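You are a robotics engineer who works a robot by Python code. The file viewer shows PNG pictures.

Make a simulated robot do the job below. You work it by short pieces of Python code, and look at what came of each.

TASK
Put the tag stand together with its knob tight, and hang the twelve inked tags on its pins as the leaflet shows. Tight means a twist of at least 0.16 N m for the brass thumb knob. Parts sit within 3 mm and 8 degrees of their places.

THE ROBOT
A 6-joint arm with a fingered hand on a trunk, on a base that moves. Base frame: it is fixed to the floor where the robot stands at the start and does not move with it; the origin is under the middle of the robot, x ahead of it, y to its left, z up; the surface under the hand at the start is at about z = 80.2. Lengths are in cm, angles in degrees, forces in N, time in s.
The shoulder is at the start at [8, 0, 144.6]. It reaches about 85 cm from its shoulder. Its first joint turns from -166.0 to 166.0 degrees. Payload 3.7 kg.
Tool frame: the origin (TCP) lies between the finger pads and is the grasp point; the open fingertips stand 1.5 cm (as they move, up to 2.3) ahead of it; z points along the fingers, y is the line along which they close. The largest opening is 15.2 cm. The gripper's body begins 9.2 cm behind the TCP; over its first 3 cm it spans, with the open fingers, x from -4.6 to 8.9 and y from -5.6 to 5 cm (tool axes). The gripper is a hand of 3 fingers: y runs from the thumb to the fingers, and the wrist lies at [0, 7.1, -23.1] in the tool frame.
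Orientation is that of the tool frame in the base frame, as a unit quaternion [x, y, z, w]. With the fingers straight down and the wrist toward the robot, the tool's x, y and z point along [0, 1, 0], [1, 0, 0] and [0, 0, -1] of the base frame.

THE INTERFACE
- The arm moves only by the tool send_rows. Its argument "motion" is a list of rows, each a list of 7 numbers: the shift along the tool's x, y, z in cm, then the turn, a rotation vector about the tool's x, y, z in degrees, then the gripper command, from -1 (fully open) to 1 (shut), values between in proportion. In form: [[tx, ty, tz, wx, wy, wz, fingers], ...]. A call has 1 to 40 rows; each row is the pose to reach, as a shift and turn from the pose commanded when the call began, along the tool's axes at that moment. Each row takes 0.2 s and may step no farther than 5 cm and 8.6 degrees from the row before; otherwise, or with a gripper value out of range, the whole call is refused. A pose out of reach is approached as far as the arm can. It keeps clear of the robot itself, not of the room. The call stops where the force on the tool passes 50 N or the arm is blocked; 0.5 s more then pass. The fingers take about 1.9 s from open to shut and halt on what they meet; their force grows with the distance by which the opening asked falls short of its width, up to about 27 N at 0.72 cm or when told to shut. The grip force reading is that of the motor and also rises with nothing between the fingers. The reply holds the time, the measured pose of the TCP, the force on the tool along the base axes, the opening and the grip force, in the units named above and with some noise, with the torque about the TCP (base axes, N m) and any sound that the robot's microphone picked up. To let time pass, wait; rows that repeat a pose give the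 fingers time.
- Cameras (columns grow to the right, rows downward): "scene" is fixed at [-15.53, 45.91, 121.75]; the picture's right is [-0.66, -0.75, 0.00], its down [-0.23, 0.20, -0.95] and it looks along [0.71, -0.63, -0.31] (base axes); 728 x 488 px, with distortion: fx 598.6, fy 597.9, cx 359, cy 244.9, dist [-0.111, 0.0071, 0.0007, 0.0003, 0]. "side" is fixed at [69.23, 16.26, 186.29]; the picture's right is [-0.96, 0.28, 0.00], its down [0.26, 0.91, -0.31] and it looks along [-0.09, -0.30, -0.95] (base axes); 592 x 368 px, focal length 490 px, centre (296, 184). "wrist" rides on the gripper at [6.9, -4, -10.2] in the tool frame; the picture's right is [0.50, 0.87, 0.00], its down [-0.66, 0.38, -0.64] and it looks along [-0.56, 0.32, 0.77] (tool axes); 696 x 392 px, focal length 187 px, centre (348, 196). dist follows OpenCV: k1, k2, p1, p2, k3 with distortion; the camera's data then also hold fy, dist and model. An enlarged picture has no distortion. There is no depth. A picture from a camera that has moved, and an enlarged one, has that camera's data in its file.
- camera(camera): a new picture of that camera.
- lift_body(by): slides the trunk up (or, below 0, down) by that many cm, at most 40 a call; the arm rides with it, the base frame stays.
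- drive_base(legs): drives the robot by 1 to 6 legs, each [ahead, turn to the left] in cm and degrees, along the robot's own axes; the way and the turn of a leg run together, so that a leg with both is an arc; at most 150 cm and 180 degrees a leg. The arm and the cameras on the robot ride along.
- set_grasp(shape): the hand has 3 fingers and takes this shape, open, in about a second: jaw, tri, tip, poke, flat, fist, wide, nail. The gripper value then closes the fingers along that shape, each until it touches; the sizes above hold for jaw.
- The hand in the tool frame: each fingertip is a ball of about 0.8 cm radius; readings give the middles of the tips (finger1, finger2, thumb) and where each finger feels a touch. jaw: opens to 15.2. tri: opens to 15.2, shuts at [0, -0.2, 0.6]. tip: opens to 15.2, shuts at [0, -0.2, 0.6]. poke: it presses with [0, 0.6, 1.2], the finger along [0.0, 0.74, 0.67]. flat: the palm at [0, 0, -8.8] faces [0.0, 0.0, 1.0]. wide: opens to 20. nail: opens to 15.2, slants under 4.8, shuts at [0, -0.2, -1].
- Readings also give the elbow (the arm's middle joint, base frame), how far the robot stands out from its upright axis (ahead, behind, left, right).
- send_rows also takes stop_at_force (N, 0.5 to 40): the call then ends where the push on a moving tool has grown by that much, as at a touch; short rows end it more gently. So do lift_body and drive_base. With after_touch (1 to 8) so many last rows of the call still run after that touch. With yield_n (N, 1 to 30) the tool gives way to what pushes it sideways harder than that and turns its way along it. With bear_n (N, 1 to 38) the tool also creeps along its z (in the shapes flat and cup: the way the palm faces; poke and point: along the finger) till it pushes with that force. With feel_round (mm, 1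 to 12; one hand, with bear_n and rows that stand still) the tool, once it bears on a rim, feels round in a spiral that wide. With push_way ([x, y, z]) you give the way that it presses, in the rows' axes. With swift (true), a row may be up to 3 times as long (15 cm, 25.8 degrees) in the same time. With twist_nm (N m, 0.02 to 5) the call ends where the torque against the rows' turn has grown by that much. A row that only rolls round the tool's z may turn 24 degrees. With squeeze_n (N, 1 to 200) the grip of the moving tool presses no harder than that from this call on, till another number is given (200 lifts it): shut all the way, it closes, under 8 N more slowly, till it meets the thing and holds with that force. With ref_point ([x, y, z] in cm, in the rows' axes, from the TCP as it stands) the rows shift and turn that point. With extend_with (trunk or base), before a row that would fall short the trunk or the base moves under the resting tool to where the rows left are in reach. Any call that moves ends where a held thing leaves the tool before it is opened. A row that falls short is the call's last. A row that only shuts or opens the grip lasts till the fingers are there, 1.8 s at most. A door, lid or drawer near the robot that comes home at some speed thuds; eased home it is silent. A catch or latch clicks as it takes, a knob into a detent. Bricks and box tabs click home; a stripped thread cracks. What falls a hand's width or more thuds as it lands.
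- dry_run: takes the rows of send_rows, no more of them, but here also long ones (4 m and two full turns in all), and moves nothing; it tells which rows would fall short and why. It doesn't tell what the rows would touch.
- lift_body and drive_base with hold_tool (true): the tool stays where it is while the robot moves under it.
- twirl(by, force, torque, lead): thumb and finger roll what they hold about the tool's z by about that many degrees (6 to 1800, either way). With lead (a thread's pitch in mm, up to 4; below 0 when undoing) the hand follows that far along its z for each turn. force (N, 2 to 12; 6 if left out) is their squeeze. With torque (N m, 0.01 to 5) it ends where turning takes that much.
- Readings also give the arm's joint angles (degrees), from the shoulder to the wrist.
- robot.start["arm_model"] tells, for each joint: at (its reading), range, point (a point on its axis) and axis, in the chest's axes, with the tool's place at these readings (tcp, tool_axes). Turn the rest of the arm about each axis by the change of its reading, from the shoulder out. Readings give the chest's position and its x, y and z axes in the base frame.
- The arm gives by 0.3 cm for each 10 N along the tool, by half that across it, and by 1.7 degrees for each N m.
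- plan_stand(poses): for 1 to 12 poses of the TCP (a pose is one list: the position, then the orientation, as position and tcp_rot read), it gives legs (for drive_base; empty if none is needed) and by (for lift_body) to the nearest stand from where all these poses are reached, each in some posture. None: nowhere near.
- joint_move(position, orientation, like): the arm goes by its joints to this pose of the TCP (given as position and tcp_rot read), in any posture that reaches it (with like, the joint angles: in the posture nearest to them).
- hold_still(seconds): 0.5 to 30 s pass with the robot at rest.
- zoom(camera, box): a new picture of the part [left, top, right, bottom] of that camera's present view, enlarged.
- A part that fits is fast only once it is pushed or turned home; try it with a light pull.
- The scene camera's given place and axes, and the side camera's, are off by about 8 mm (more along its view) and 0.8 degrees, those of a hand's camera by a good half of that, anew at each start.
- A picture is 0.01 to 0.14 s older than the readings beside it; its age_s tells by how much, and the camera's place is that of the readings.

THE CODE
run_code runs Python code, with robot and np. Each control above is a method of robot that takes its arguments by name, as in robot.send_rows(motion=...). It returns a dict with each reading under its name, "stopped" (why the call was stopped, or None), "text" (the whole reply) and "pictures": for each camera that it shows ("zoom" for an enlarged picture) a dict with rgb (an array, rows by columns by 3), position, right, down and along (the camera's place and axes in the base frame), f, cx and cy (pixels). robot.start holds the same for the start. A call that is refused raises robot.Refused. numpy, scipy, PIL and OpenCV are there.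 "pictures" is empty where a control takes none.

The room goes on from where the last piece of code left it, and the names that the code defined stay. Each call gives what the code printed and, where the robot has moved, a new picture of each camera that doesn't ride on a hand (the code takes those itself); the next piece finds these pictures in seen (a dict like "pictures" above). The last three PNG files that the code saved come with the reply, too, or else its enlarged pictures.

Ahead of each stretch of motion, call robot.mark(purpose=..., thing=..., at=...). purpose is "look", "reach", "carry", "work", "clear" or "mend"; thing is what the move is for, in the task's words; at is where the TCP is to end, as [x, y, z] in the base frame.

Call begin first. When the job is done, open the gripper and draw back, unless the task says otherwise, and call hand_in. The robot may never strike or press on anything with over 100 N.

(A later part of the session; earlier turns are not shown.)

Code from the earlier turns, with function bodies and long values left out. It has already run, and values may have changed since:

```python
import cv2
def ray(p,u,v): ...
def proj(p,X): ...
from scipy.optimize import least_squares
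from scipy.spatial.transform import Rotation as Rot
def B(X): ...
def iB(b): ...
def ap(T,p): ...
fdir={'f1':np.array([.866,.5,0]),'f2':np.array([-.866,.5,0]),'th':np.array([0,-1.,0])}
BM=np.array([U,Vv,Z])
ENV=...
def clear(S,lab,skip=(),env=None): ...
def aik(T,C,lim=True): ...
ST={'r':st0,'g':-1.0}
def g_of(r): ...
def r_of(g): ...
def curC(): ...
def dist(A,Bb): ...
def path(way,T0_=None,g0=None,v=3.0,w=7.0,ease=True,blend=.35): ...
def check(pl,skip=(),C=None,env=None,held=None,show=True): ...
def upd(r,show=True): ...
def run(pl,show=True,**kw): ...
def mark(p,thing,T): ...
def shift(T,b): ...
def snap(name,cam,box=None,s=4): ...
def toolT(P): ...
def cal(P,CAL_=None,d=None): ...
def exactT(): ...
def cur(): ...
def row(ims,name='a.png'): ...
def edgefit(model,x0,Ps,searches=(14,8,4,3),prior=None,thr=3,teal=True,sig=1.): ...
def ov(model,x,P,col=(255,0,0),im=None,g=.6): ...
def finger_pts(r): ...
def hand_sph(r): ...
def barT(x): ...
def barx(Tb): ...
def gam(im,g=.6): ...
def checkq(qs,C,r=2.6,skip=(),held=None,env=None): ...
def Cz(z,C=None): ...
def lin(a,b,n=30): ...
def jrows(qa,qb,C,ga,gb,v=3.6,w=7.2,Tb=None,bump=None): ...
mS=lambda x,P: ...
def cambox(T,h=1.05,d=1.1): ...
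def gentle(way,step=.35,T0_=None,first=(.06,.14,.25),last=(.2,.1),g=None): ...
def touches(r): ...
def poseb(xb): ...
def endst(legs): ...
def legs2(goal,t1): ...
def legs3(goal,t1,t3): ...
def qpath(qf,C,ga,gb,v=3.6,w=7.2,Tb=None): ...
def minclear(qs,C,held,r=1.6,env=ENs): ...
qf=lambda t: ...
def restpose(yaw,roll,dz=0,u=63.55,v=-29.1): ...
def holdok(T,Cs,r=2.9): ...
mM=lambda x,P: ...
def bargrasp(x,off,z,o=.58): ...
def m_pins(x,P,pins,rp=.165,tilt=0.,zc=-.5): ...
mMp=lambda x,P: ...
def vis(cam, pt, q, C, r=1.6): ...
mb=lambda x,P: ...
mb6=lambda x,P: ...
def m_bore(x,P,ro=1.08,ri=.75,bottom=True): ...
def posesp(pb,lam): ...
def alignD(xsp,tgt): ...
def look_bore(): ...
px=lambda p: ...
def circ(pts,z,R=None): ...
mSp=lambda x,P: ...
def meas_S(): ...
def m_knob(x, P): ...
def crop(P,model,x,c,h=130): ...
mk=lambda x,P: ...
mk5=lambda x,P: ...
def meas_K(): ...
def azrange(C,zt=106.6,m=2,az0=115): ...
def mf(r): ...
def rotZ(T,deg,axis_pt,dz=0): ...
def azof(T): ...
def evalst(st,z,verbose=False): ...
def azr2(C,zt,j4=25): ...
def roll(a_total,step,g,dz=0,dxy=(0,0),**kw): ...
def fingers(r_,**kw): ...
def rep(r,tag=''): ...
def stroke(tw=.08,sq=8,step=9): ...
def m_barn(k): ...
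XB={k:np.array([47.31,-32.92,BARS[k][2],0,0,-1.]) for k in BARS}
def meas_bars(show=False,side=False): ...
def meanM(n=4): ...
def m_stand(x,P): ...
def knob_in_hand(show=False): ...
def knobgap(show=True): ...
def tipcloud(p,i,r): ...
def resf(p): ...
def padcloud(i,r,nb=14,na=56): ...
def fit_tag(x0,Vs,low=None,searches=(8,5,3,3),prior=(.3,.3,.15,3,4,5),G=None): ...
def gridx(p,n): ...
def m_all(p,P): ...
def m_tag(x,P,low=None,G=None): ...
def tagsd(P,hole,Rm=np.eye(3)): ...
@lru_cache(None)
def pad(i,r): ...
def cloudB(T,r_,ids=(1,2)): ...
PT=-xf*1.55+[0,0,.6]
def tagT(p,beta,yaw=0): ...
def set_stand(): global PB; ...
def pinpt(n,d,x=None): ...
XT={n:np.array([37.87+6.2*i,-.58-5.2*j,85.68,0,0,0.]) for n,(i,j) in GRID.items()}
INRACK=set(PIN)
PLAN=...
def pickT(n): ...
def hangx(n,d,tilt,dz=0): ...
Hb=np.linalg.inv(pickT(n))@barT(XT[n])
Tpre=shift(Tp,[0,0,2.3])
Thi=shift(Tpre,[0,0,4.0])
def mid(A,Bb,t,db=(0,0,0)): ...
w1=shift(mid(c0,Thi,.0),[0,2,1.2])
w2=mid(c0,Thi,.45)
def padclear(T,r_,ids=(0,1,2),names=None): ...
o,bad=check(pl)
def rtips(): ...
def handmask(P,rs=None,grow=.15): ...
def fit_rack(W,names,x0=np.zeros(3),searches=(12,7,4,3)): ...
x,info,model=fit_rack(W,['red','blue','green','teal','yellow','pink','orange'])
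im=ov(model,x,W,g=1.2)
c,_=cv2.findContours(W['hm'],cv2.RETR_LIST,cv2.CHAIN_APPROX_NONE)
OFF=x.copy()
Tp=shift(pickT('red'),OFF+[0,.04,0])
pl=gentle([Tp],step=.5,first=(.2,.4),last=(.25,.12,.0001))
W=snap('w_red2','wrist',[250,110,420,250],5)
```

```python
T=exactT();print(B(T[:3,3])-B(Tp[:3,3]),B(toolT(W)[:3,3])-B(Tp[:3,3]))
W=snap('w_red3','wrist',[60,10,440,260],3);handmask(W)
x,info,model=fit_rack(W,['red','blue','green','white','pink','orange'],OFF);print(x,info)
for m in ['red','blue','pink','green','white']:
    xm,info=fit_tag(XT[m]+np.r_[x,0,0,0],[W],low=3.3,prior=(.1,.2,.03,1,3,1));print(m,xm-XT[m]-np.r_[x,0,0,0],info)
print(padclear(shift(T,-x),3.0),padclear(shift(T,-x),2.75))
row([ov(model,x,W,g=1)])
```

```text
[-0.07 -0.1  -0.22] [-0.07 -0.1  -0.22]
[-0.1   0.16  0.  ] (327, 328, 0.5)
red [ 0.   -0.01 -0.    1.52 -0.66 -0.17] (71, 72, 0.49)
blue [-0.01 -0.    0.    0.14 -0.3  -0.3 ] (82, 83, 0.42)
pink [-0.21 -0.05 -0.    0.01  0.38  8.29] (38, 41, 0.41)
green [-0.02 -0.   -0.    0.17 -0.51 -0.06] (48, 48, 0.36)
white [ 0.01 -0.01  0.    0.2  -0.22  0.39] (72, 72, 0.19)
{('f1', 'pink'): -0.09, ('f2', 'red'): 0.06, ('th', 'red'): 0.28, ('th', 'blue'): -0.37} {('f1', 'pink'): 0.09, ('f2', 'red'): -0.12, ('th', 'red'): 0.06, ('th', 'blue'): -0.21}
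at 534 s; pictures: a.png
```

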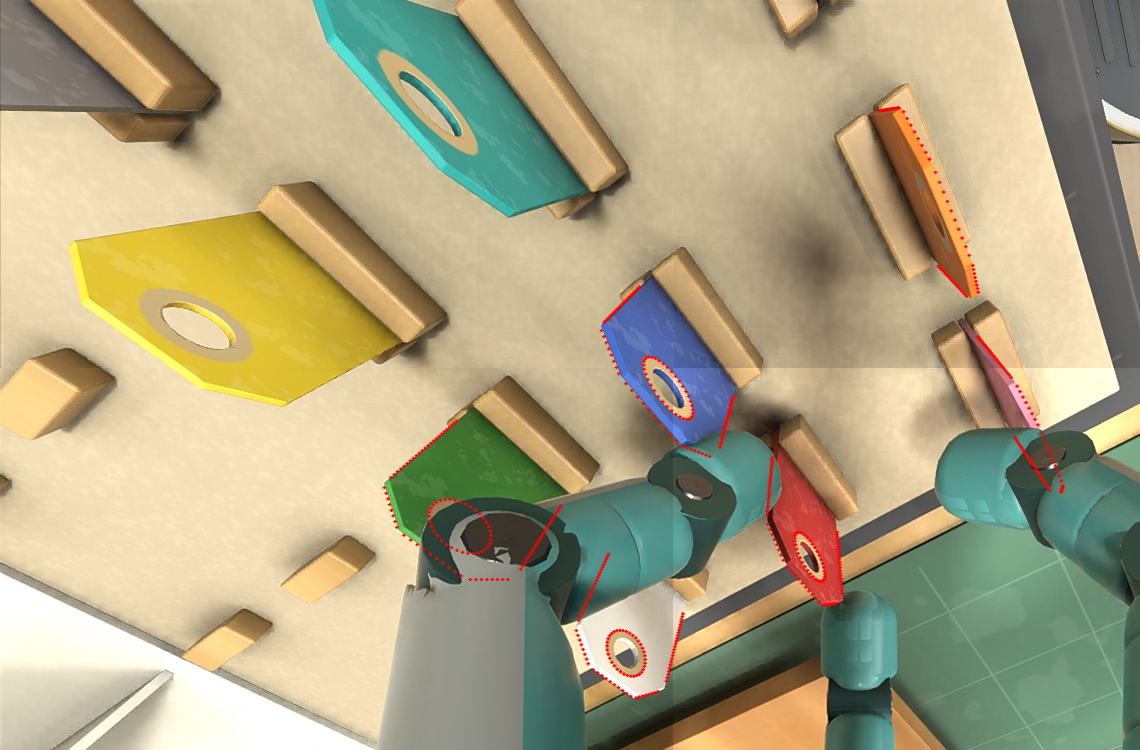

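```python
OFF=x.copy()
T1=shift(cur(),[.04,.14,.06])
pl=[(T1,g_of(2.75)),(T1,g_of(2.3)),(T1,g_of(2.3))]
r=run(pl,squeeze_n=4);rep(r);touches(r);print(r.get('touch'),r['fingertips'])
print(B(cur()[:3,3])-B(T1[:3,3]))
W=snap('w_red4','wrist',[250,110,420,250],5);handmask(W)
xm,info=fit_tag(XT['red']+np.r_[OFF,0,0,0],[W],low=3.3,prior=(.1,.2,.03,3,3,3));print(xm-XT['red']-np.r_[OFF,0,0,0],info)
row([ov(lambda x,P:m_tag(x,P,3.3),xm,W,col=(255,255,0),g=1)])
```

```text
t 535.0 B [42.55 -0.41 86.85] F [-0.54 -0.47 -0.9 ] open 3.71 gf 3.0 q [-19.1, 26.5, 0.0, 63.3, -37.6, -86.1, -101.6] zc 142.72 ['mean force: [0.03, -0.09, 0.45]', 'touch: [-, [-1.99, 0.71, 0.7], [-0.48, -2.12, 0.57]]', "joints allow a turn about the tool's z of: [50.0, -60.0]", 'stops so far: 1']
 t 535.0 az 119.7 B [42.55 -0.41 86.85] F [-0.54 -0.47 -0.9 ] M [0.0, 0.01, 0.02] gf 3.0 r [2.05 2.54 2.55] None []
touch world [None, [43.76, 1.16, 86.0], [43.87, -2.05, 86.12]]
[None, [-1.99, 0.71, 0.7], [-0.48, -2.12, 0.57]] [[1.77, 1.03, 0.33], [-2.15, 1.36, 0.44], [-0.01, -2.55, 0.61]]
[-0.03 -0.05  0.06]
[-0.04  0.04  0.    0.01 -0.78  0.26] (63, 67, 0.51)
at 535 s; pictures: scene, side, a.png
```

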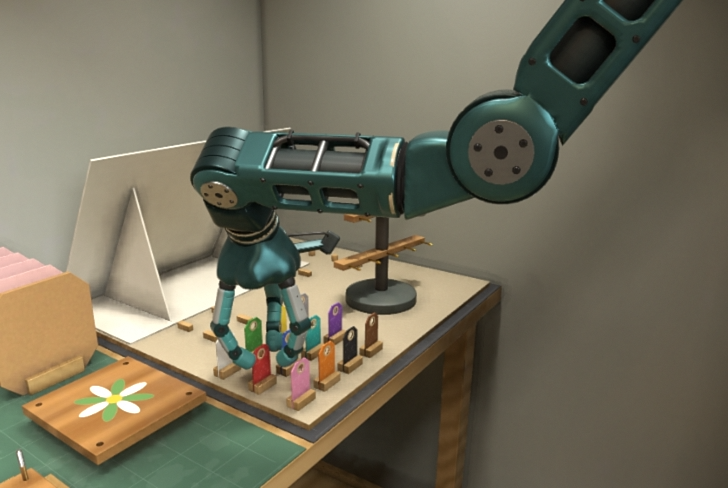

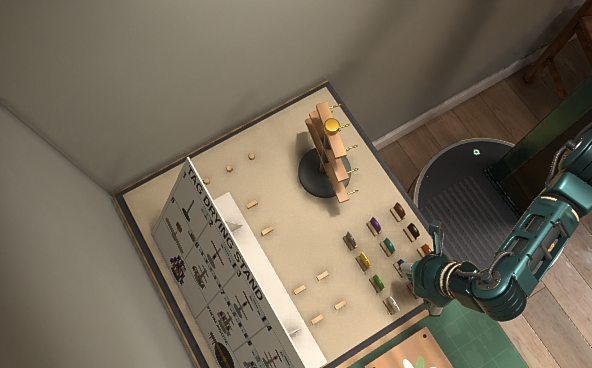

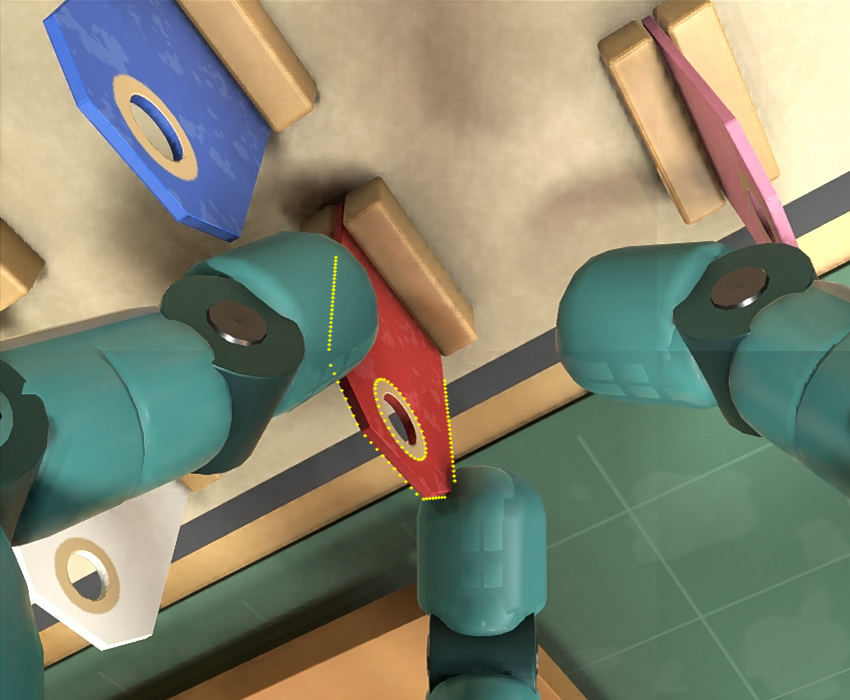

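```python
TAGPTS=np.array([[0,y,z] for y in(-1.5,-.75,0,.75,1.5) for z in(-4.7,-3.5,-2.3,-1.1,0)]+[[0,-.75,.9],[0,.75,.9]])
def heldS(): return np.c_[ap(Hb,TAGPTS),np.full(len(TAGPTS),.12)]
def hclear3(T,rs,skip=()):
    S,lab=hand_sph(list(rs));S[:,:3]=ap(T,S[:,:3]);return clear(S,lab,skip)
def tilt_for(n,beta):
    # tag tilt that gives this hand tilt
    best=None
    for t in np.arange(-10,35,.25):
        z=B(poseb(hangx(n,2,t))[:3,2]);b=np.degrees(np.arctan2(np.hypot(z[0],z[1])*np.sign(z[0]),-z[2]))
        if best is None or abs(b-beta)<best[0]:best=(abs(b-beta),t)
    return best[1]
def carry_plan(n,tilt,dpre=3.25,zc=92.4,lift=1.6,v=2.8):
    T0=cur();x0=barx(T0@Hb);xp=hangx(n,dpre,tilt);x1=hangx(n,dpre+2.2,tilt)
    def X(p,t):return poseb(np.r_[p,x0[3:]*(1-t)+xp[3:]*t])
    way=[]
    a=np.r_[x0[:2],x0[2]+lift+2.2];b=x1[:3].copy();d=b-a;L=np.hypot(*d[:2]);e=np.r_[d[:2]/L,0]
    way.append((X(a,0.0),None))
    p2=a+e*min(1.6,L*.15);p2[2]=max(zc,x0[2]+(b[2]-x0[2])*.55);way.append((X(p2,.15),None))
    if b[2]<zc:
        s=np.clip((-19.6-a[1])/d[1],.3,.9);p3=a+d*s;p3[2]=zc;way.append((X(p3,max(s,.8)),None))
    way+=[(poseb(x1),None),(poseb(xp),None)]
    up=gentle([shift(T0,[0,0,lift])],step=.6,first=(.12,.3),last=())
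    pl=up+path(way,T0_=up[-1][0],v=v,w=6)
    return pl+[pl[-1]]
n='red';Hb=np.linalg.inv(cur())@barT(xm);print(ap(Hb,np.zeros(3)))
tl=tilt_for(n,14);print(tl)
pl=carry_plan(n,tl)
check(pl[4:],skip=(n,'h'+n),held=heldS())
for T,g in pl:print(barx(T@Hb).round(1))
for d in (3.25,2,1.0):print(d,hclear3(poseb(hangx(n,d,tl)),[2.05,2.55,2.55])[:4],aik(poseb(hangx(n,d,tl)),curC()))
```

```text
[-1.39 -0.72  1.  ]
19.5
rows 14 unreach [] clear [(0.59, 'pL4', 'held', 12), (0.82, 'pL3', 'th', 12), (0.9, 'blue', 'held', 2), (0.96, 'teal', 'held', 5), (1.05, 'purple', 'held', 7)]
  qmin [ -19.    8.   70.  -39.  -96. -116.] qmax [  11.   26.   99.  -36.  -69. -106.] maxstep [4. 3. 7. 1. 6. 3.]
[43.9 -0.4 85.8  0.  -0.8  0.3]
[43.9 -0.4 86.1  0.  -0.8  0.3]
[43.9 -0.4 86.7  0.  -0.8  0.3]
[43.9 -0.4 87.3  0.  -0.8  0.3]
[43.9 -0.4 88.6  0.  -0.8  0.3]
[43.8 -1.2 91.  -0.1 -2.2 -0.5]
[43.7 -3.  92.4 -0.3 -4.3 -1.7]
[43.4 -5.5 92.4 -0.5 -6.2 -2.8]
[43.2 -8.1 92.4 -0.7 -8.1 -3.9]
[ 42.9 -10.7  92.4  -0.9 -10.   -5. ]
[ 42.7 -13.3  92.4  -1.1 -12.   -6.1]
[ 42.4 -15.9  92.4  -1.2 -13.9  -7.1]
[ 42.2 -18.5  92.4  -1.4 -15.8  -8.2]
[ 41.9 -20.7  91.5  -1.6 -17.5  -9.2]
[ 41.8 -22.6  89.8  -1.7 -19.1 -10.1]
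[ 43.  -23.3  89.5  -1.8 -19.4 -10.3]
[ 43.9 -23.4  89.5  -1.8 -19.4 -10.3]
[ 43.9 -23.4  89.5  -1.8 -19.4 -10.3]
3.25 [(0.64, 'pL3', 'th8'), (1.17, 'pM2', 'th3'), (1.3, 'pL4', 'f29'), (1.35, 'pM3', 'th2')] [  10.78   11.35   89.97  -36.04  -68.79 -112.72]
2 [(0.41, 'pL3', 'th8'), (0.75, 'pM3', 'th1'), (0.86, 'pM2', 'th3'), (1.12, 'pL4', 'f29')] [  10.75   13.51   86.93  -36.26  -68.1  -112.13]
1.0 [(0.16, 'barL', 'th9'), (0.41, 'pL3', 'th8'), (0.42, 'barM', 'th3'), (0.55, 'pM3', 'th1')] [  10.72   15.26   84.39  -36.46  -67.48 -111.6 ]
at 535 s; pictures: none, as the robot has not moved
```

```python
mark('carry','red tag',poseb(hangx(n,1.0,tl)))
r=run(pl);rep(r);touches(r)
INRACK.discard('red');ENV.pop('red',None)
print(B(cur()[:3,3])-B(pl[-1][0][:3,3]),dist(cur(),pl[-1][0]))
W=snap('w_red5','wrist',[150,20,460,270],4);handmask(W)
xe=barx(cur()@Hb)
im=ov(lambda x,P:m_tag(x,P),xe,W,col=(255,255,0),g=1);im=ov(m_barn('L'),XB['L'],W,im=im,col=(0,0,255))
row([im])
```

```text
t 536.3 B [42.59 -0.36 87.68] F [-0.31  0.39  0.7 ] open 3.01 gf 3.1 q [-19.1, 26.3, 0.0, 65.7, -37.5, -87.8, -102.9] zc 142.72 ["joints allow a turn about the tool's z of: [60.0, -60.0]", 'stops so far: 1', 'stopped in row 5: the held thing left the tool; the commanded pose is now the measured one']
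 t 536.3 az 119.8 B [42.59 -0.36 87.68] F [-0.31  0.39  0.7 ] M [0.0, 0.0, 0.0] gf 3.1 r [1.99 1.93 2.16] stopped in row 5: the held thing left the tool; the commanded pose is now the measured one []
touch world None
[ 0.37 22.78 -2.49] (np.float64(22.923353845034175), np.float64(21.661857426053793))
at 536 s; pictures: scene, side, a.png
```

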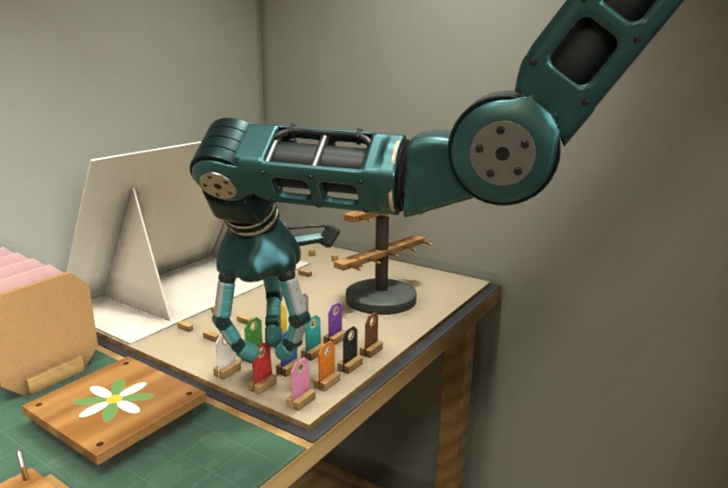

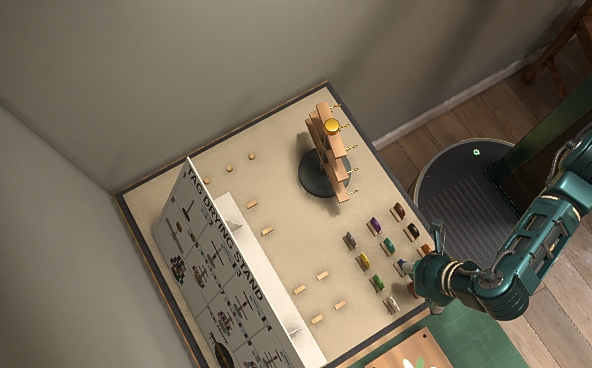

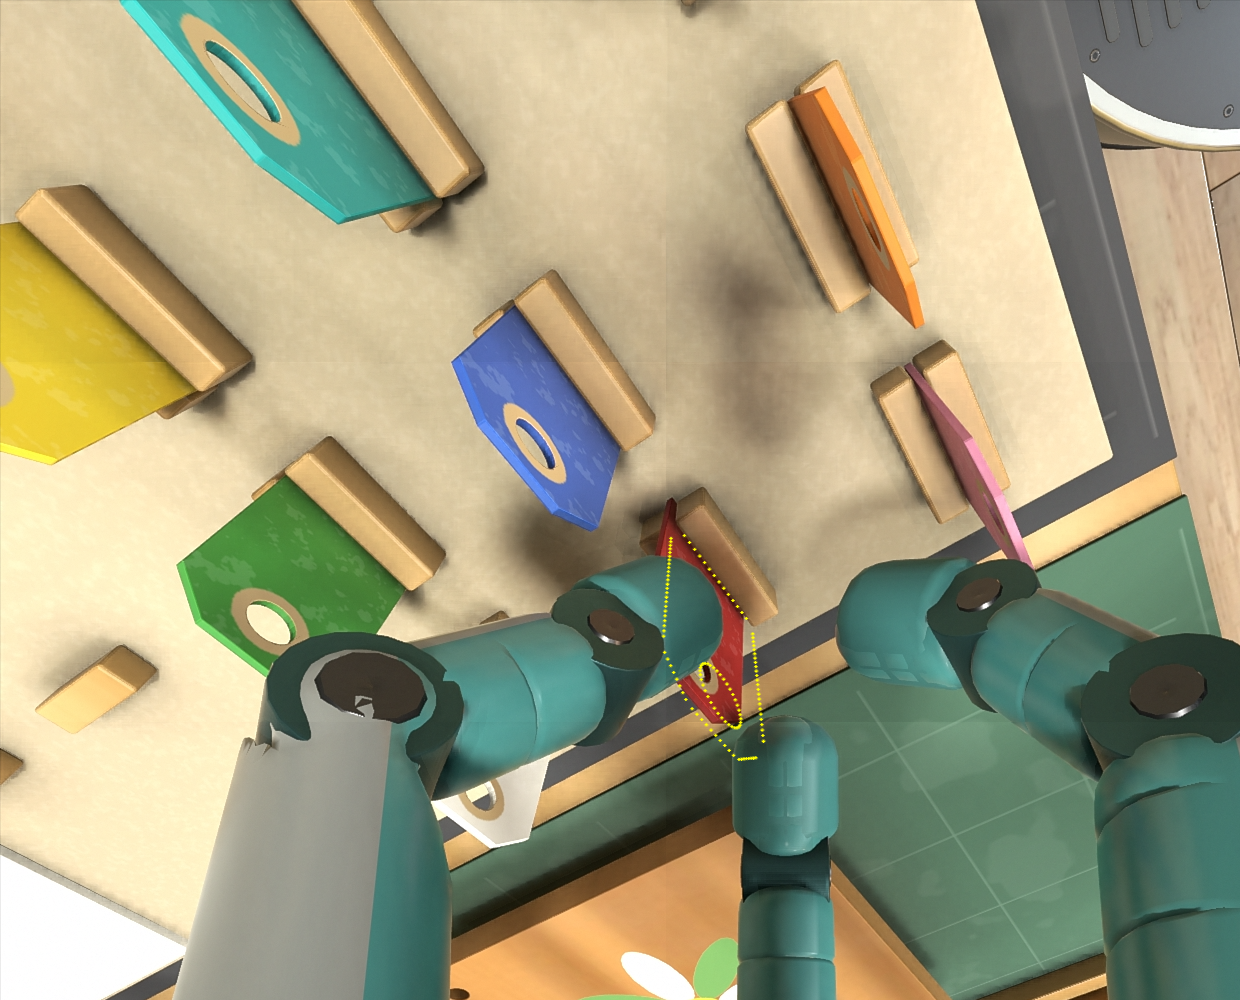

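```python
INRACK.add('red');print(ST['r']['text'])
x,info,model=fit_rack(W,['blue','green','teal','pink','orange'],OFF);print(x,info)
xm,info=fit_tag(XT['red']+np.r_[x,0,0,0],[W],low=3.3,prior=(.1,.3,.1,5,3,3));print(xm-XT['red']-np.r_[x,0,0,0],info)
W2=snap('w_red6','wrist',[290,130,406,215],6)
Cc=snap('Cs2','scene',[205,315,326,396],6)
row([ov(lambda x,P:m_tag(x,P,3.3),xm,W2,col=(255,255,0),g=.9),gam(Cc['rgb'],.8)])
for p in ST['r']['fingertips']:print(B(ap(cur(),np.array(p)))-xm[:3])
```

```text
time_s: 536.3
position: [41.19, 10.83, 87.68]
tcp_rot: [-0.384, 0.923, 0.006, -0.042]
contact_force: [-0.4, 0.3, 0.7]
moment: [0.0, 0.0, 0.0]
opening: 3.01
grasp_force: 3.1
shape: tip
fingertips: [[1.72, 1.01, 0.43], [-1.67, 0.96, 0.5], [-0.05, -2.16, 0.5]]
joint angles: [-19.1, 26.3, 0.0, 65.7, -37.5, -87.8, -102.9]
elbow: [16.12, 1.65, 113.87]
joints allow a turn about the tool's z of: [60.0, -60.0]
trunk travel left (down, up): [-78.7, 5.3]
robot x, y, heading: [-6.85, -10.38, 14.4]
stands out: [57.8, 26.8, 30.4, 30.4]
chest position: [-6.84, -10.39, 142.72]
chest axes: [[0.9679, 0.2515, -0.0002], [-0.2515, 0.9679, -0.0001], [0.0002, 0.0002, 1.0]]
stops so far: 1
stopped in row 5: the held thing left the tool; the commanded pose is now the measured one
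[-0.08  0.11 -0.12] (290, 313, 0.62)
[ 0.03  0.34  0.01  0.35 -1.6  -0.36] (15, 20, 0.46)
[-3.55 -0.24  1.78]
[-0.6   1.41  1.46]
[-0.45 -2.1   1.44]
at 536 s; pictures: a.png
```

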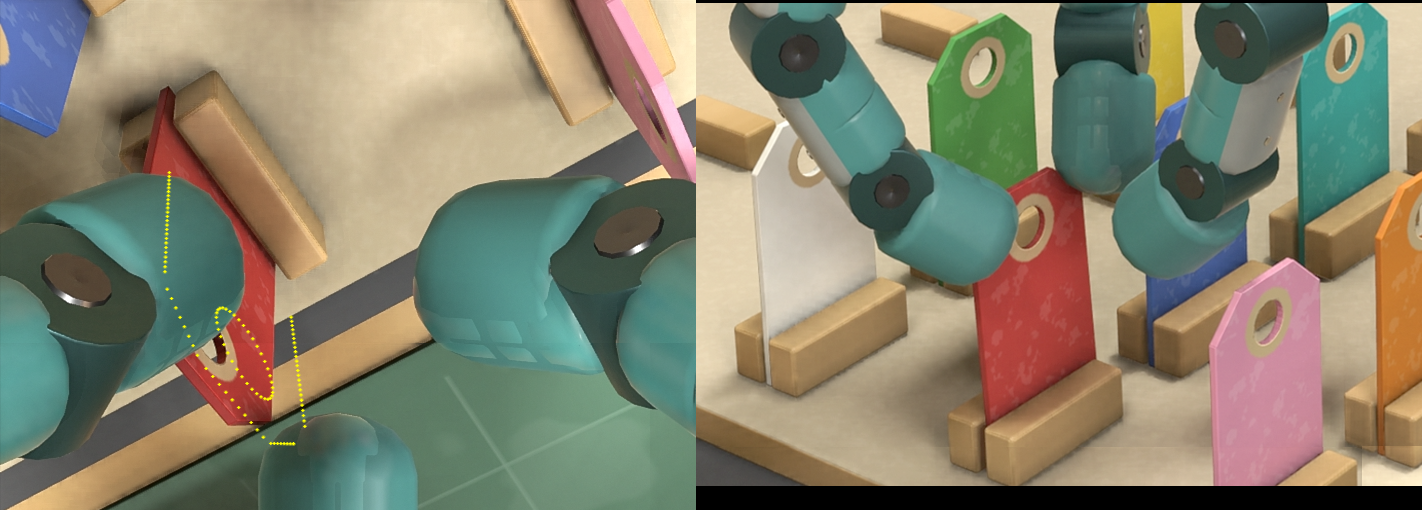

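```python
def fit_scene_off(Cc,names):
    return fit_rack(Cc,names,np.zeros(3))
xs,info,model=fit_rack(Cc,['white','green','pink','teal'],np.zeros(3));print(xs,info)
def shiftedP(P,d):
    # camera moved so that the rack's nominal places fit
    Q=dict(P);Q['position']=P['position']-iB(np.array(d));return Q
# hand-picked points
Pc=cal(Cc);Pw=cal(W2)
def rayp(P,u,v):d=ray(P,u,v);return P['position'],d/np.linalg.norm(d)
o1,d1=rayp(Pc,1033-696,220);o2,d2=rayp(Pw,219,347)
o1=o1-iB(xs);o2=o2-iB(x)
t=np.linalg.lstsq(np.c_[d1,-d2],o2-o1,rcond=None)[0];print(B(o1+t[0]*d1)-XT['red'][:3],B(o2+t[1]*d2)-XT['red'][:3])
x0=np.r_[B((o1+t[0]*d1+o2+t[1]*d2)/2),0,4,0]
handmask(W2);Cq=shiftedP(Cc,xs);Wq=dict(W2)
def mm(xx,P): return m_tag(xx+np.r_[x if P['cam']=='wrist' else xs,0,0,0],P,4.0)
for P in(Cc,W2):P['tc']=ap(np.linalg.inv(barT(x0)),cal(P)['position'])
xr,info=edgefit(mm,x0,[Cc,W2],searches=(14,8,5,3),prior=[.3,.3,.3,8,8,8],teal=False);print(xr-XT['red'],info)
row([ov(mm,xr,W2,col=(255,255,0),g=.9),ov(mm,xr,Cc,col=(255,255,0),g=.8)])
for p in ST['r']['fingertips']:print(ap(np.linalg.inv(barT(xr+np.r_[x,0,0,0])),ap(cur(),np.array(p))))
```

```text
[ 0.02  0.1  -0.01] (299, 303, 0.61)
[-0.03 -0.14  0.26] [ 0.04 -0.11  0.31]
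[ 0.21 -0.2   0.01  1.56  4.47  0.54] (101, 104, 0.5)
[-3.85  0.39  1.47]
[-0.87  2.    1.34]
[-0.76 -1.51  1.42]
at 536 s; pictures: a.png
```

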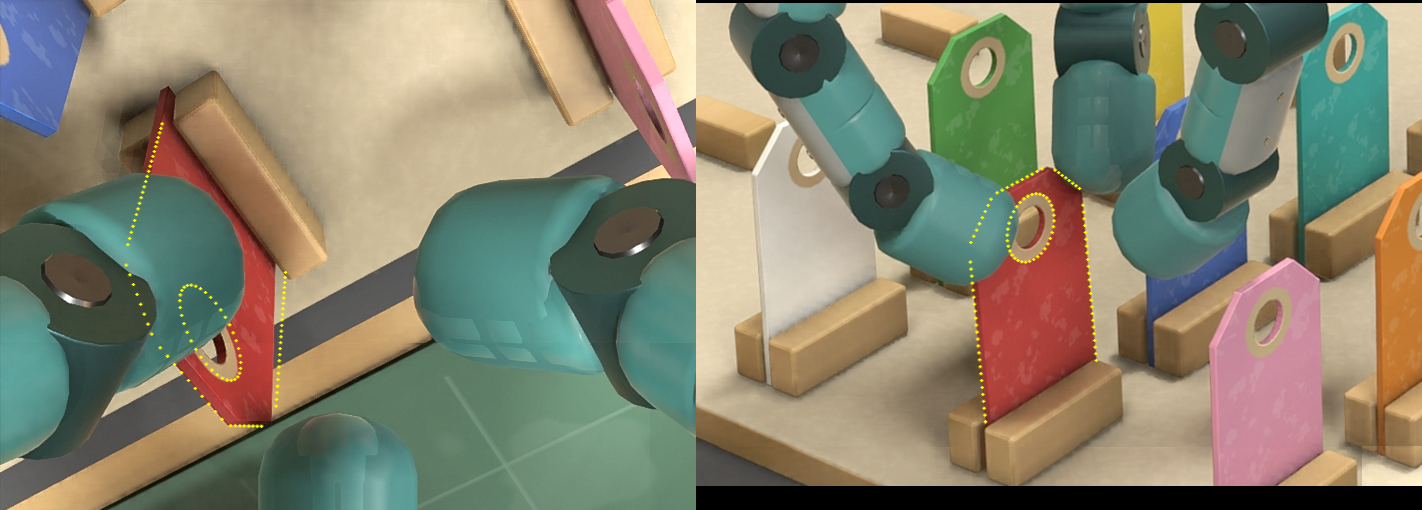

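```python
W3=snap('w_red7','wrist',[300,135,358,205],6)
big=cv2.resize(gam(W3['rgb'],.7),None,fx=2.4,fy=2.4,interpolation=cv2.INTER_CUBIC)
c2=cv2.resize(gam(Cc['rgb'][140:486,230:470],.8),None,fx=2.9,fy=2.9,interpolation=cv2.INTER_CUBIC)
row([big,c2]);print(big.shape,c2.shape)
```

```text
(1008, 835, 3) (1003, 696, 3)
at 536 s; pictures: a.png
```

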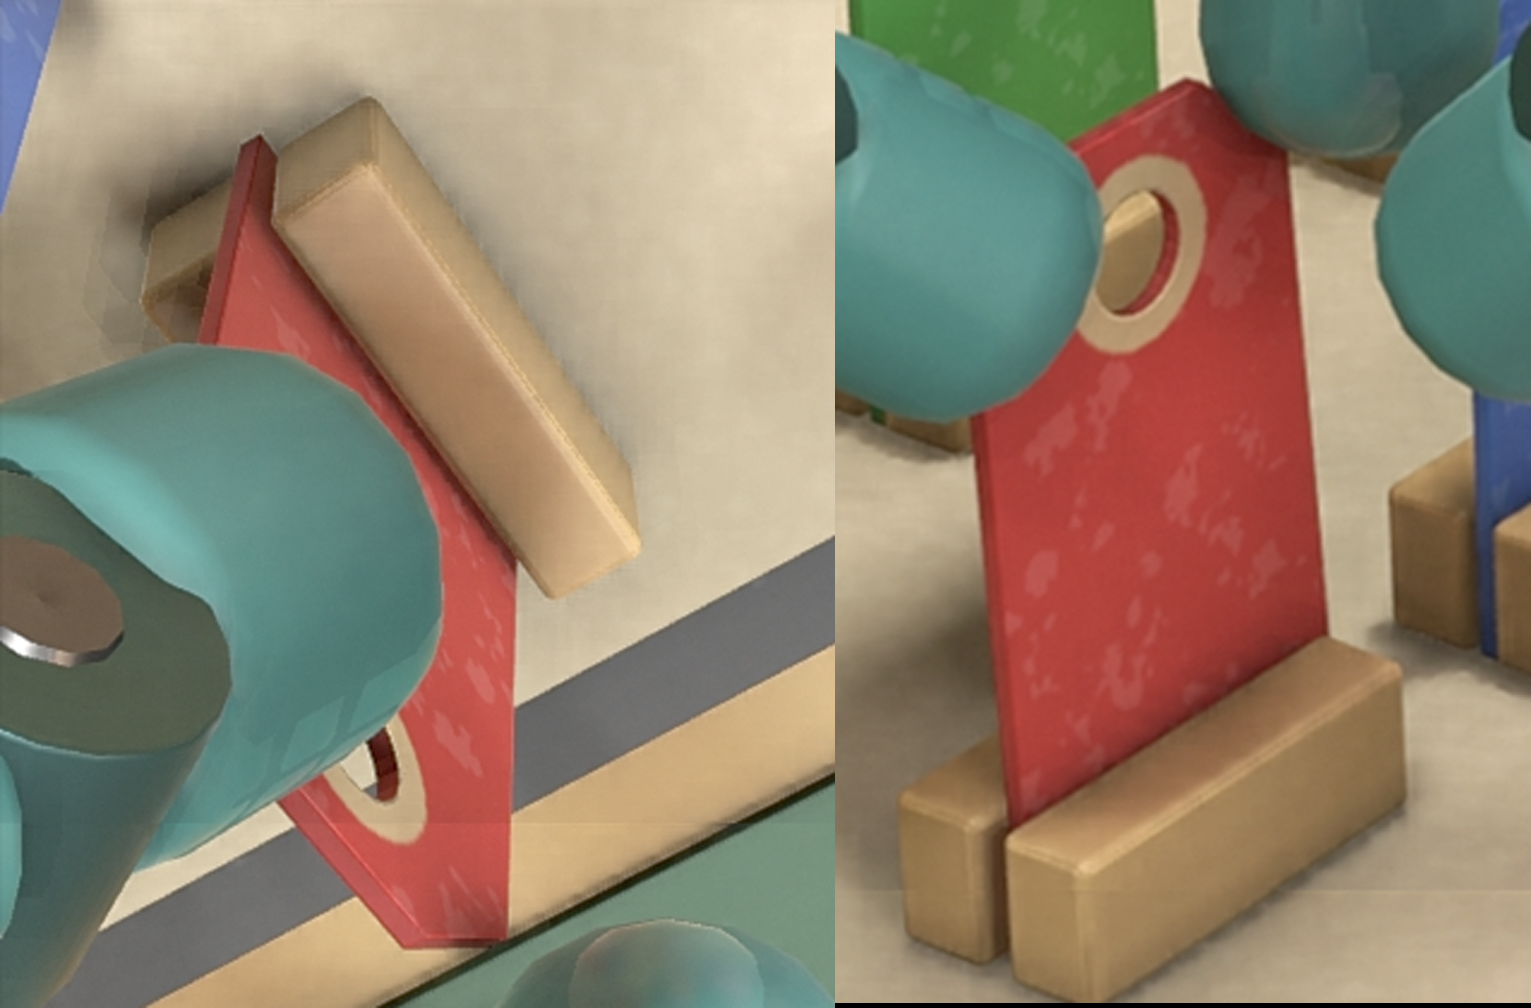

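```python
Pw=cal(W3);Pc=cal(Cc);ht=.09
def wv(u,v):return np.array([(u+.5)/2.4-.5,(v+.5)/2.4-.5])
def sv(u,v):return np.array([(u-835+.5)/2.9-.5+230,(v+.5)/2.9-.5+140])
def res(p):
    xx=p[:6];Tw=barT(xx+np.r_[x,0,0,0]+np.r_[p[6:9],0,0,0]);Ts=barT(xx+np.r_[xs,0,0,0]);o=[]
    for X,uv in (([-ht,-1.6,-4.8],wv(259,135)),([ht,-1.6,-4.8],wv(243,146)),([-ht,1.6,.2],wv(506,938)),([-ht,.8,1],wv(418,935))):o+=list(proj(Pw,ap(Tw,np.array(X)))-uv)
    for X,uv in (([-ht,-.8,1],sv(1200,84)),([-ht,-1.6,.2],sv(1287,150)),([-ht,0,0],sv(1139,254))):o+=list(proj(Pc,ap(Ts,np.array(X)))-uv)
    for P,T,y,uv in((Pw,Tw,-1.6,wv(214,343)),(Pw,Tw,1.6,wv(517,560)),(Pc,Ts,-1.6,sv(1328,636)),(Pc,Ts,1.6,sv(984,415)),(Pc,Ts,1.6,sv(1018,828))):
        a,b=proj(P,ap(T,np.array([[-ht,y,0],[-ht,y,-4]])));e=(b-a)/np.linalg.norm(b-a);o.append((uv-a)@[-e[1],e[0]])
    return np.r_[o,p[6:9]/.05]
s=least_squares(res,np.r_[xr,0,0,0]);print(s.x[:6]-XT['red'],s.x[6:],s.fun.round(1))
xr=s.x[:6]
for p in ST['r']['fingertips']:print(ap(np.linalg.inv(barT(xr+np.r_[x+s.x[6:],0,0,0])),ap(cur(),np.array(p))))
print(B(ap(barT(xr),np.array([[0,1.6,-4.8],[0,-1.6,-4.8]])).T).T if False else [B(a) for a in ap(barT(xr),np.array([[0,1.6,-4.8],[0,-1.6,-4.8]]))])
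```

```text
[ 0.25 -0.22 -0.03  0.72  3.35 -0.19] [ 0.01 -0.02  0.04] [ 1.4 -0.2 -1.2  0.7 -1.4 -0.6  0.9 -0.   0.8  0.1 -0.  -1.5 -1.1  1.  -0.3 -0.1 -0.5 -0.1  0.9  0.2 -0.4  0.8]
[-3.88  0.36  1.54]
[-0.92  2.01  1.38]
[-0.76 -1.5   1.41]
[array([44.04,  0.86, 80.88]), array([44.03, -2.34, 80.84])]
at 536 s; pictures: none, as the robot has not moved
```

```python
XT['red']=xr.copy()
xf=np.array([np.cos(np.radians(30)),np.sin(np.radians(30)),0]);print(fdir,PT)
PT=-xf*1.33+[0,0,.57]
def caps(rs):
    rs=[rs]*3 if np.isscalar(rs) else rs;out=[]
    for (f,e),rr in zip(fdir.items(),rs):
        p=finger_pts(rr);t=np.array([rr,.57]);d=p[7];k=p[4]
        A=np.vstack([t+(d-t)*a for a in np.linspace(0,1,12)]+[d+(k-d)*a for a in np.linspace(.1,1,10)])
        out.append((f,np.array([e*a[0]+[0,0,a[1]] for a in A])))
    return out
def capclear(T,rs,tags=None,rad=.8,lim=.6):
    out={};tags={m:XT[m] for m in INRACK} if tags is None else tags
    for f,A in caps(rs):
        P=ap(T,A)@BM.T
        for m,xx in tags.items():
            d=tagsd(P,xx[:3],Rot.from_rotvec(np.radians(xx[3:])).as_matrix()).min()-rad
            if d<lim:out[f+'-'+m]=round(float(d),2)
    return out
for b in(-5,0,5,8):
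  for dz in(0,-.2):
    T=tagT(XT['red'][:3]+[0,0,dz],b);print(b,dz,capclear(T,2.95),capclear(T,2.68))
```

```text
{'f1': array([0.87, 0.5 , 0.  ]), 'f2': array([-0.87,  0.5 ,  0.  ]), 'th': array([ 0., -1.,  0.])} [-1.34 -0.78  0.6 ]
-5 0 {'f1-pink': 0.5, 'f2-red': 0.16, 'th-red': 0.16, 'th-blue': -0.06} {'f2-red': -0.08, 'th-red': -0.08, 'th-blue': 0.02}
-5 -0.2 {'f1-pink': 0.38, 'f2-red': 0.15, 'th-red': 0.16, 'th-blue': -0.08} {'f1-pink': 0.53, 'f2-red': -0.08, 'th-red': -0.08, 'th-blue': -0.03}
0 0 {'f1-pink': 0.09, 'f2-red': 0.16, 'th-red': 0.16, 'th-blue': -0.08} {'f1-pink': 0.26, 'f2-red': -0.08, 'th-red': -0.08, 'th-blue': 0.01}
0 -0.2 {'f1-pink': -0.02, 'f2-red': 0.15, 'th-red': 0.16, 'th-blue': -0.12} {'f1-pink': 0.17, 'f2-red': -0.08, 'th-red': -0.08, 'th-blue': -0.06}
5 0 {'f1-pink': -0.26, 'f2-red': 0.16, 'th-red': 0.16, 'th-blue': -0.1} {'f1-pink': -0.1, 'f2-red': -0.08, 'th-red': -0.08, 'th-blue': -0.01}
5 -0.2 {'f1-pink': -0.37, 'f2-red': 0.15, 'th-red': 0.16, 'th-blue': -0.15} {'f1-pink': -0.19, 'f2-red': -0.08, 'th-red': -0.08, 'th-blue': -0.08}
8 0 {'f1-pink': -0.45, 'f2-red': 0.16, 'th-red': 0.16, 'th-blue': -0.11} {'f1-pink': -0.32, 'f2-red': -0.08, 'th-red': -0.08, 'th-blue': -0.01}
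8 -0.2 {'f1-pink': -0.61, 'f2-red': 0.15, 'th-red': 0.16, 'th-blue': -0.17} {'f1-pink': -0.43, 'f2-red': -0.08, 'th-red': -0.08, 'th-blue': -0.1}
at 536 s; pictures: none, as the robot has not moved
```

```python
OFF=np.array([-.08,.13,-.02])
PLAN['red']=(-2,-.1,0,14,1.0)
Tp=shift(pickT('red'),OFF+[0,.04,0]);Tpre=shift(Tp,[0,0,1.75])
mark('mend','red tag',Tp)
c0=cur();print(B(Tpre[:3,3])-B(c0[:3,3]))
pl=[(mid(c0,Tpre,.1,[0,0,.15]),g_of(2.6)),(mid(c0,Tpre,.45,[0,0,.2]),g_of(2.95)),(mid(c0,Tpre,.85,[0,0,.1]),g_of(2.95)),(Tpre,g_of(2.95)),(Tpre,g_of(2.95))]
for T,g in pl:print(capclear(shift(T,-OFF),r_of(g)))
r=run(pl,squeeze_n=2)
print(B(cur()[:3,3])-B(Tpre[:3,3]),rtips())
W=snap('w_red8','wrist',[110,20,420,230],4);handmask(W,grow=.05)
x,info,model=fit_rack(W,['blue','green','teal','yellow','pink','orange'],OFF);print(x,info)
xm,info=fit_tag(XT['red']+np.r_[x,0,0,0],[W],low=3.3,prior=(.1,.2,.03,1,3,1));print(xm-XT['red']-np.r_[x,0,0,0],info)
row([ov(lambda x,P:m_tag(x,P,3.3),xm,W,im=ov(model,x,W,g=1),col=(255,255,0))])
```

```text
[ 0.43 -0.25  0.29]
{'th-red': 0.44}
{}
{}
{}
{}
t 537.6 B [42.94 -0.77 87.97] F [ 0.09 -0.44 -0.5 ] open 4.35 gf 0.1 q [-19.3, 24.5, 0.0, 68.8, -38.8, -86.7, -101.8] zc 142.72 ["joints allow a turn about the tool's z of: [70.0, -60.0]", 'stops so far: 1']
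[0.07 0.09 0.14] [2.98 2.98 3.03]
[0.   0.15 0.09] (345, 361, 0.64)
[ 0.01  0.02 -0.    0.09 -0.81  0.02] (93, 93, 0.49)
at 538 s; pictures: scene, side, a.png
```

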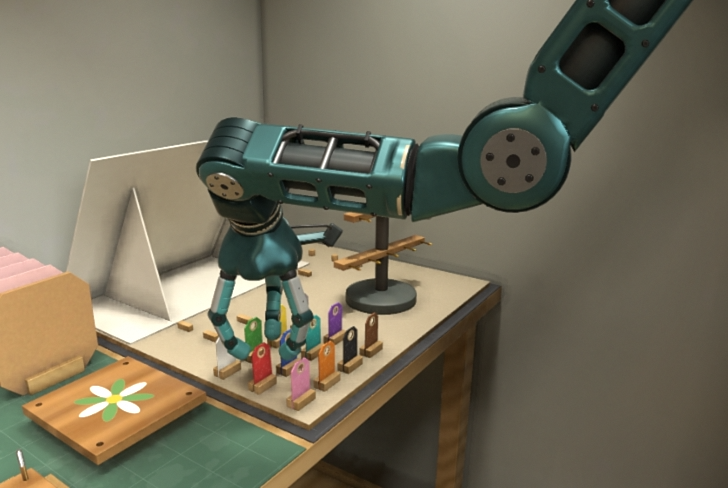

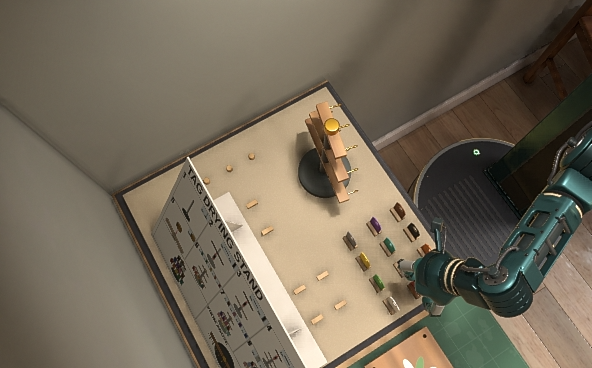

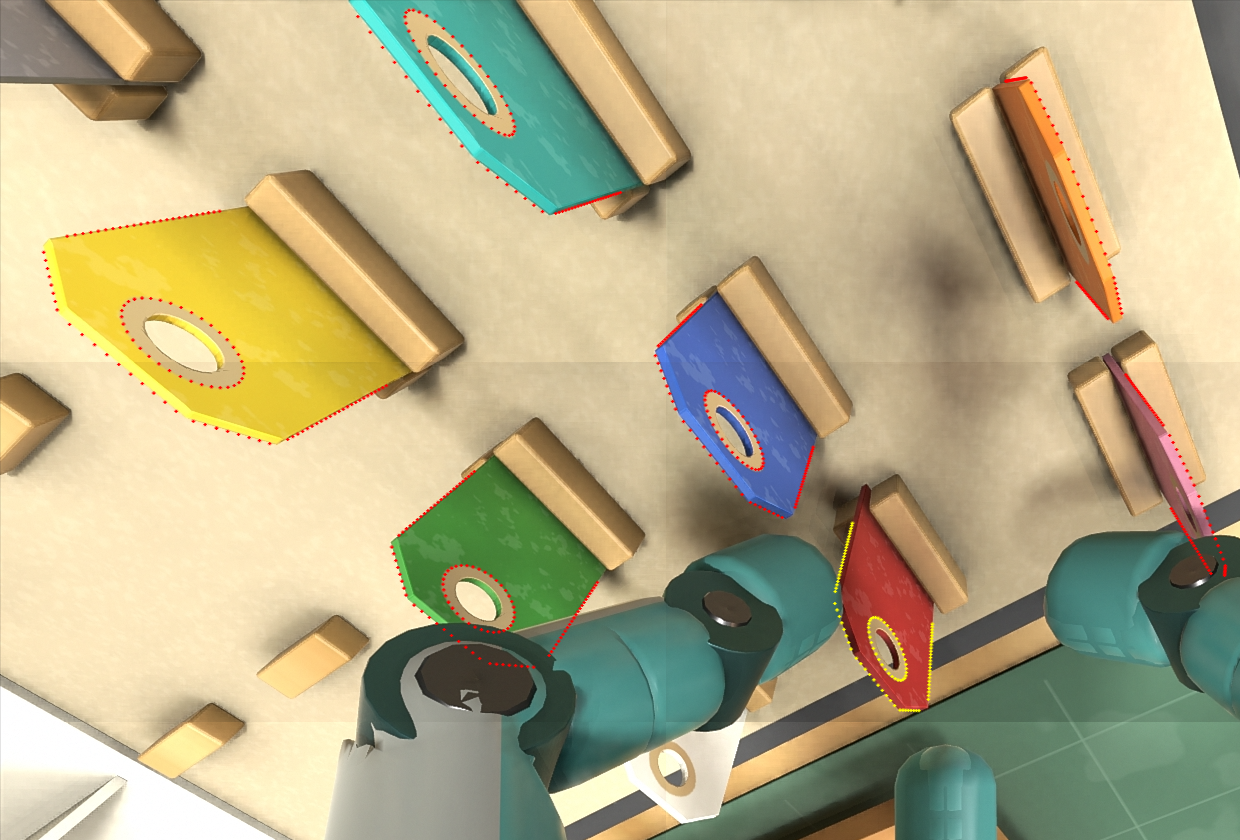

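```python
Tp=tagT(xm[:3]+[0,.04,-.05],-2)
pl=gentle([Tp],step=.45,first=(.2,.35),last=(.2,.1,.0001))
r=run(pl,stop_at_force=4)
print(B(cur()[:3,3])-B(Tp[:3,3]),dist(cur(),Tp),rtips(),r.get('touch'))
W=snap('w_red9','wrist',[60,10,440,260],3);handmask(W,grow=.05)
x,info,model=fit_rack(W,['blue','green','white','teal','yellow','orange'],x);print(x,info)
for m in ['blue','red']:
    xm,info=fit_tag(XT[m]+np.r_[x,0,0,0],[W],low=3.3,prior=(.1,.2,.03,1,3,1));print(m,xm-XT[m]-np.r_[x,0,0,0],info)
def tipsrel(xm): return np.array([ap(np.linalg.inv(barT(xm)),ap(cur(),np.array(p))) for p in ST['r']['fingertips']])
print(tipsrel(xm))
W2=snap('w_red10','wrist',[250,110,420,250],5)
row([ov(lambda x,P:m_tag(x,P,3.3),xm,W2,col=(255,255,0),g=1)])
```

```text
t 539.1 B [42.85 -0.85 86.3 ] F [ 0.46 -0.23 -0.5 ] open 4.35 gf 0.0 q [-18.9, 25.4, 0.0, 63.8, -38.6, -83.7, -99.9] zc 142.72 ["joints allow a turn about the tool's z of: [60.0, -60.0]", 'stops so far: 1']
[-0.15 -0.28  0.02] (np.float64(0.31932525870696815), np.float64(0.3503965549948367)) [2.98 2.98 3.03] None
[-0.12 -0.04  0.07] (346, 364, 0.65)
blue [-0.15  0.    0.    0.11 -1.81 -0.29] (88, 89, 0.52)
red [ 0.01  0.02  0.   -0.06 -0.8  -0.03] (81, 81, 0.49)
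[[-4.34 -0.01 -0.11]
 [ 0.09  2.55 -0.15]
 [ 0.21 -2.65  0.01]]
at 539 s; pictures: scene, side, a.png
```

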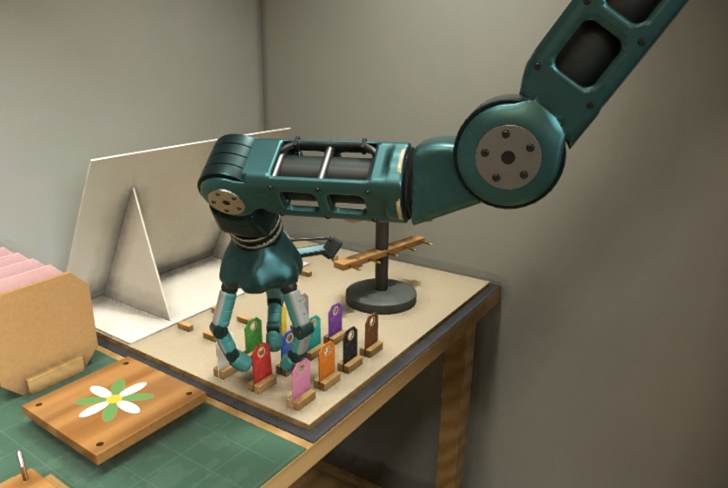

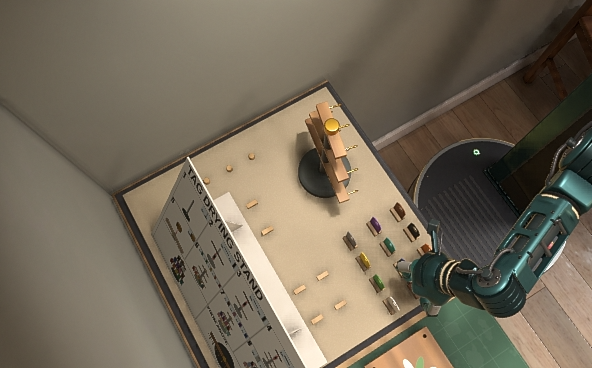

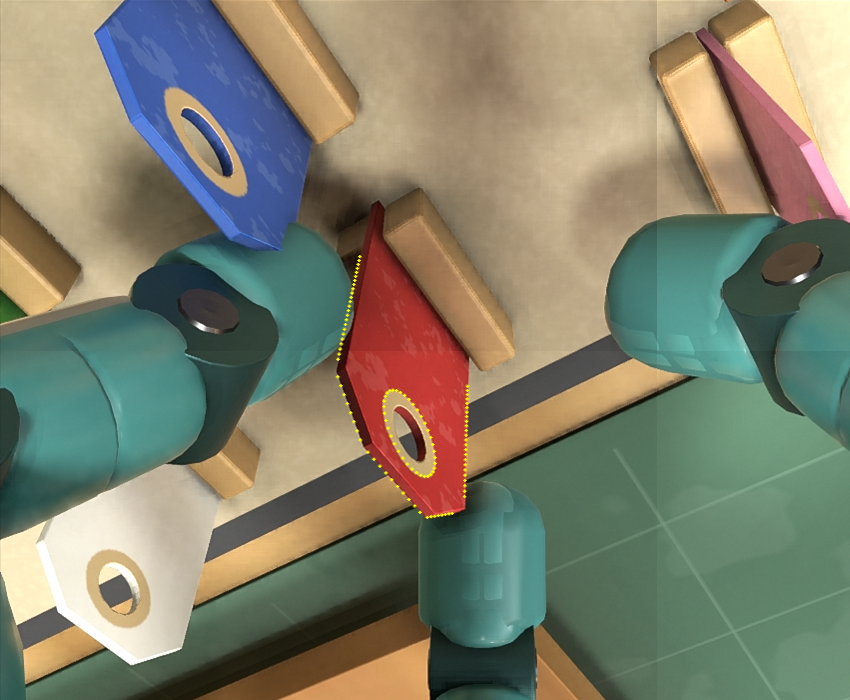

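```python
XT['blue']=XT['blue']+[-.15,0,0,0,-1.8,0]
T1=shift(cur(),[0,.04,0])
pl=[(T1,g_of(2.3)),(T1,g_of(2.3)),(T1,g_of(2.3))]
r=run(pl,squeeze_n=2);rep(r);print(r.get('touch'),r['fingertips'])
W=snap('w_red11','wrist',[250,110,420,250],5);handmask(W,grow=0)
xm2,info=fit_tag(xm,[W],low=3.3,prior=(.15,.15,.1,3,3,3));print(xm2-xm,info);print(tipsrel(xm2))
def touchrel(xm):return [None if (a is None or isinstance(a,str)) else ap(np.linalg.inv(barT(xm)),ap(cur(),np.array(a))).round(2).tolist() for a in (ST['r'].get('touch') or [])]
print(touchrel(xm2))
row([ov(lambda x,P:m_tag(x,P,3.3),xm2,W,col=(255,255,0),g=1)])
```

```text
t 540.3 B [42.92 -0.58 86.28] F [-0.86  0.65 -0.3 ] open 3.71 gf 1.9 q [-19.1, 25.3, 0.0, 63.8, -38.6, -83.8, -99.7] zc 142.72 ['mean force: [0.0, 0.46, -0.12]', 'touch: [-, [-1.78, 0.8, 0.58], [-0.2, -2.0, 0.63]]', "joints allow a turn about the tool's z of: [60.0, -60.0]", 'stops so far: 1']
 t 540.3 az 119.9 B [42.92 -0.58 86.28] F [-0.86  0.65 -0.3 ] M [-0.02, 0.02, -0.05] gf 1.9 r [2.46 2.68 2.61] None []
[None, [-1.78, 0.8, 0.58], [-0.2, -2.0, 0.63]] [[2.12, 1.24, 0.48], [-2.33, 1.32, 0.53], [-0.04, -2.61, 0.55]]
[-0.04  0.04  0.    0.64 -3.4   2.65] (29, 36, 0.52)
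[[-3.82  0.29  0.34]
 [ 0.08  2.41  0.03]
 [-0.14 -2.14  0.11]]
[None, [-0.17, 1.69, 0.01], [-0.28, -1.52, 0.03]]
at 540 s; pictures: scene, side, a.png
```

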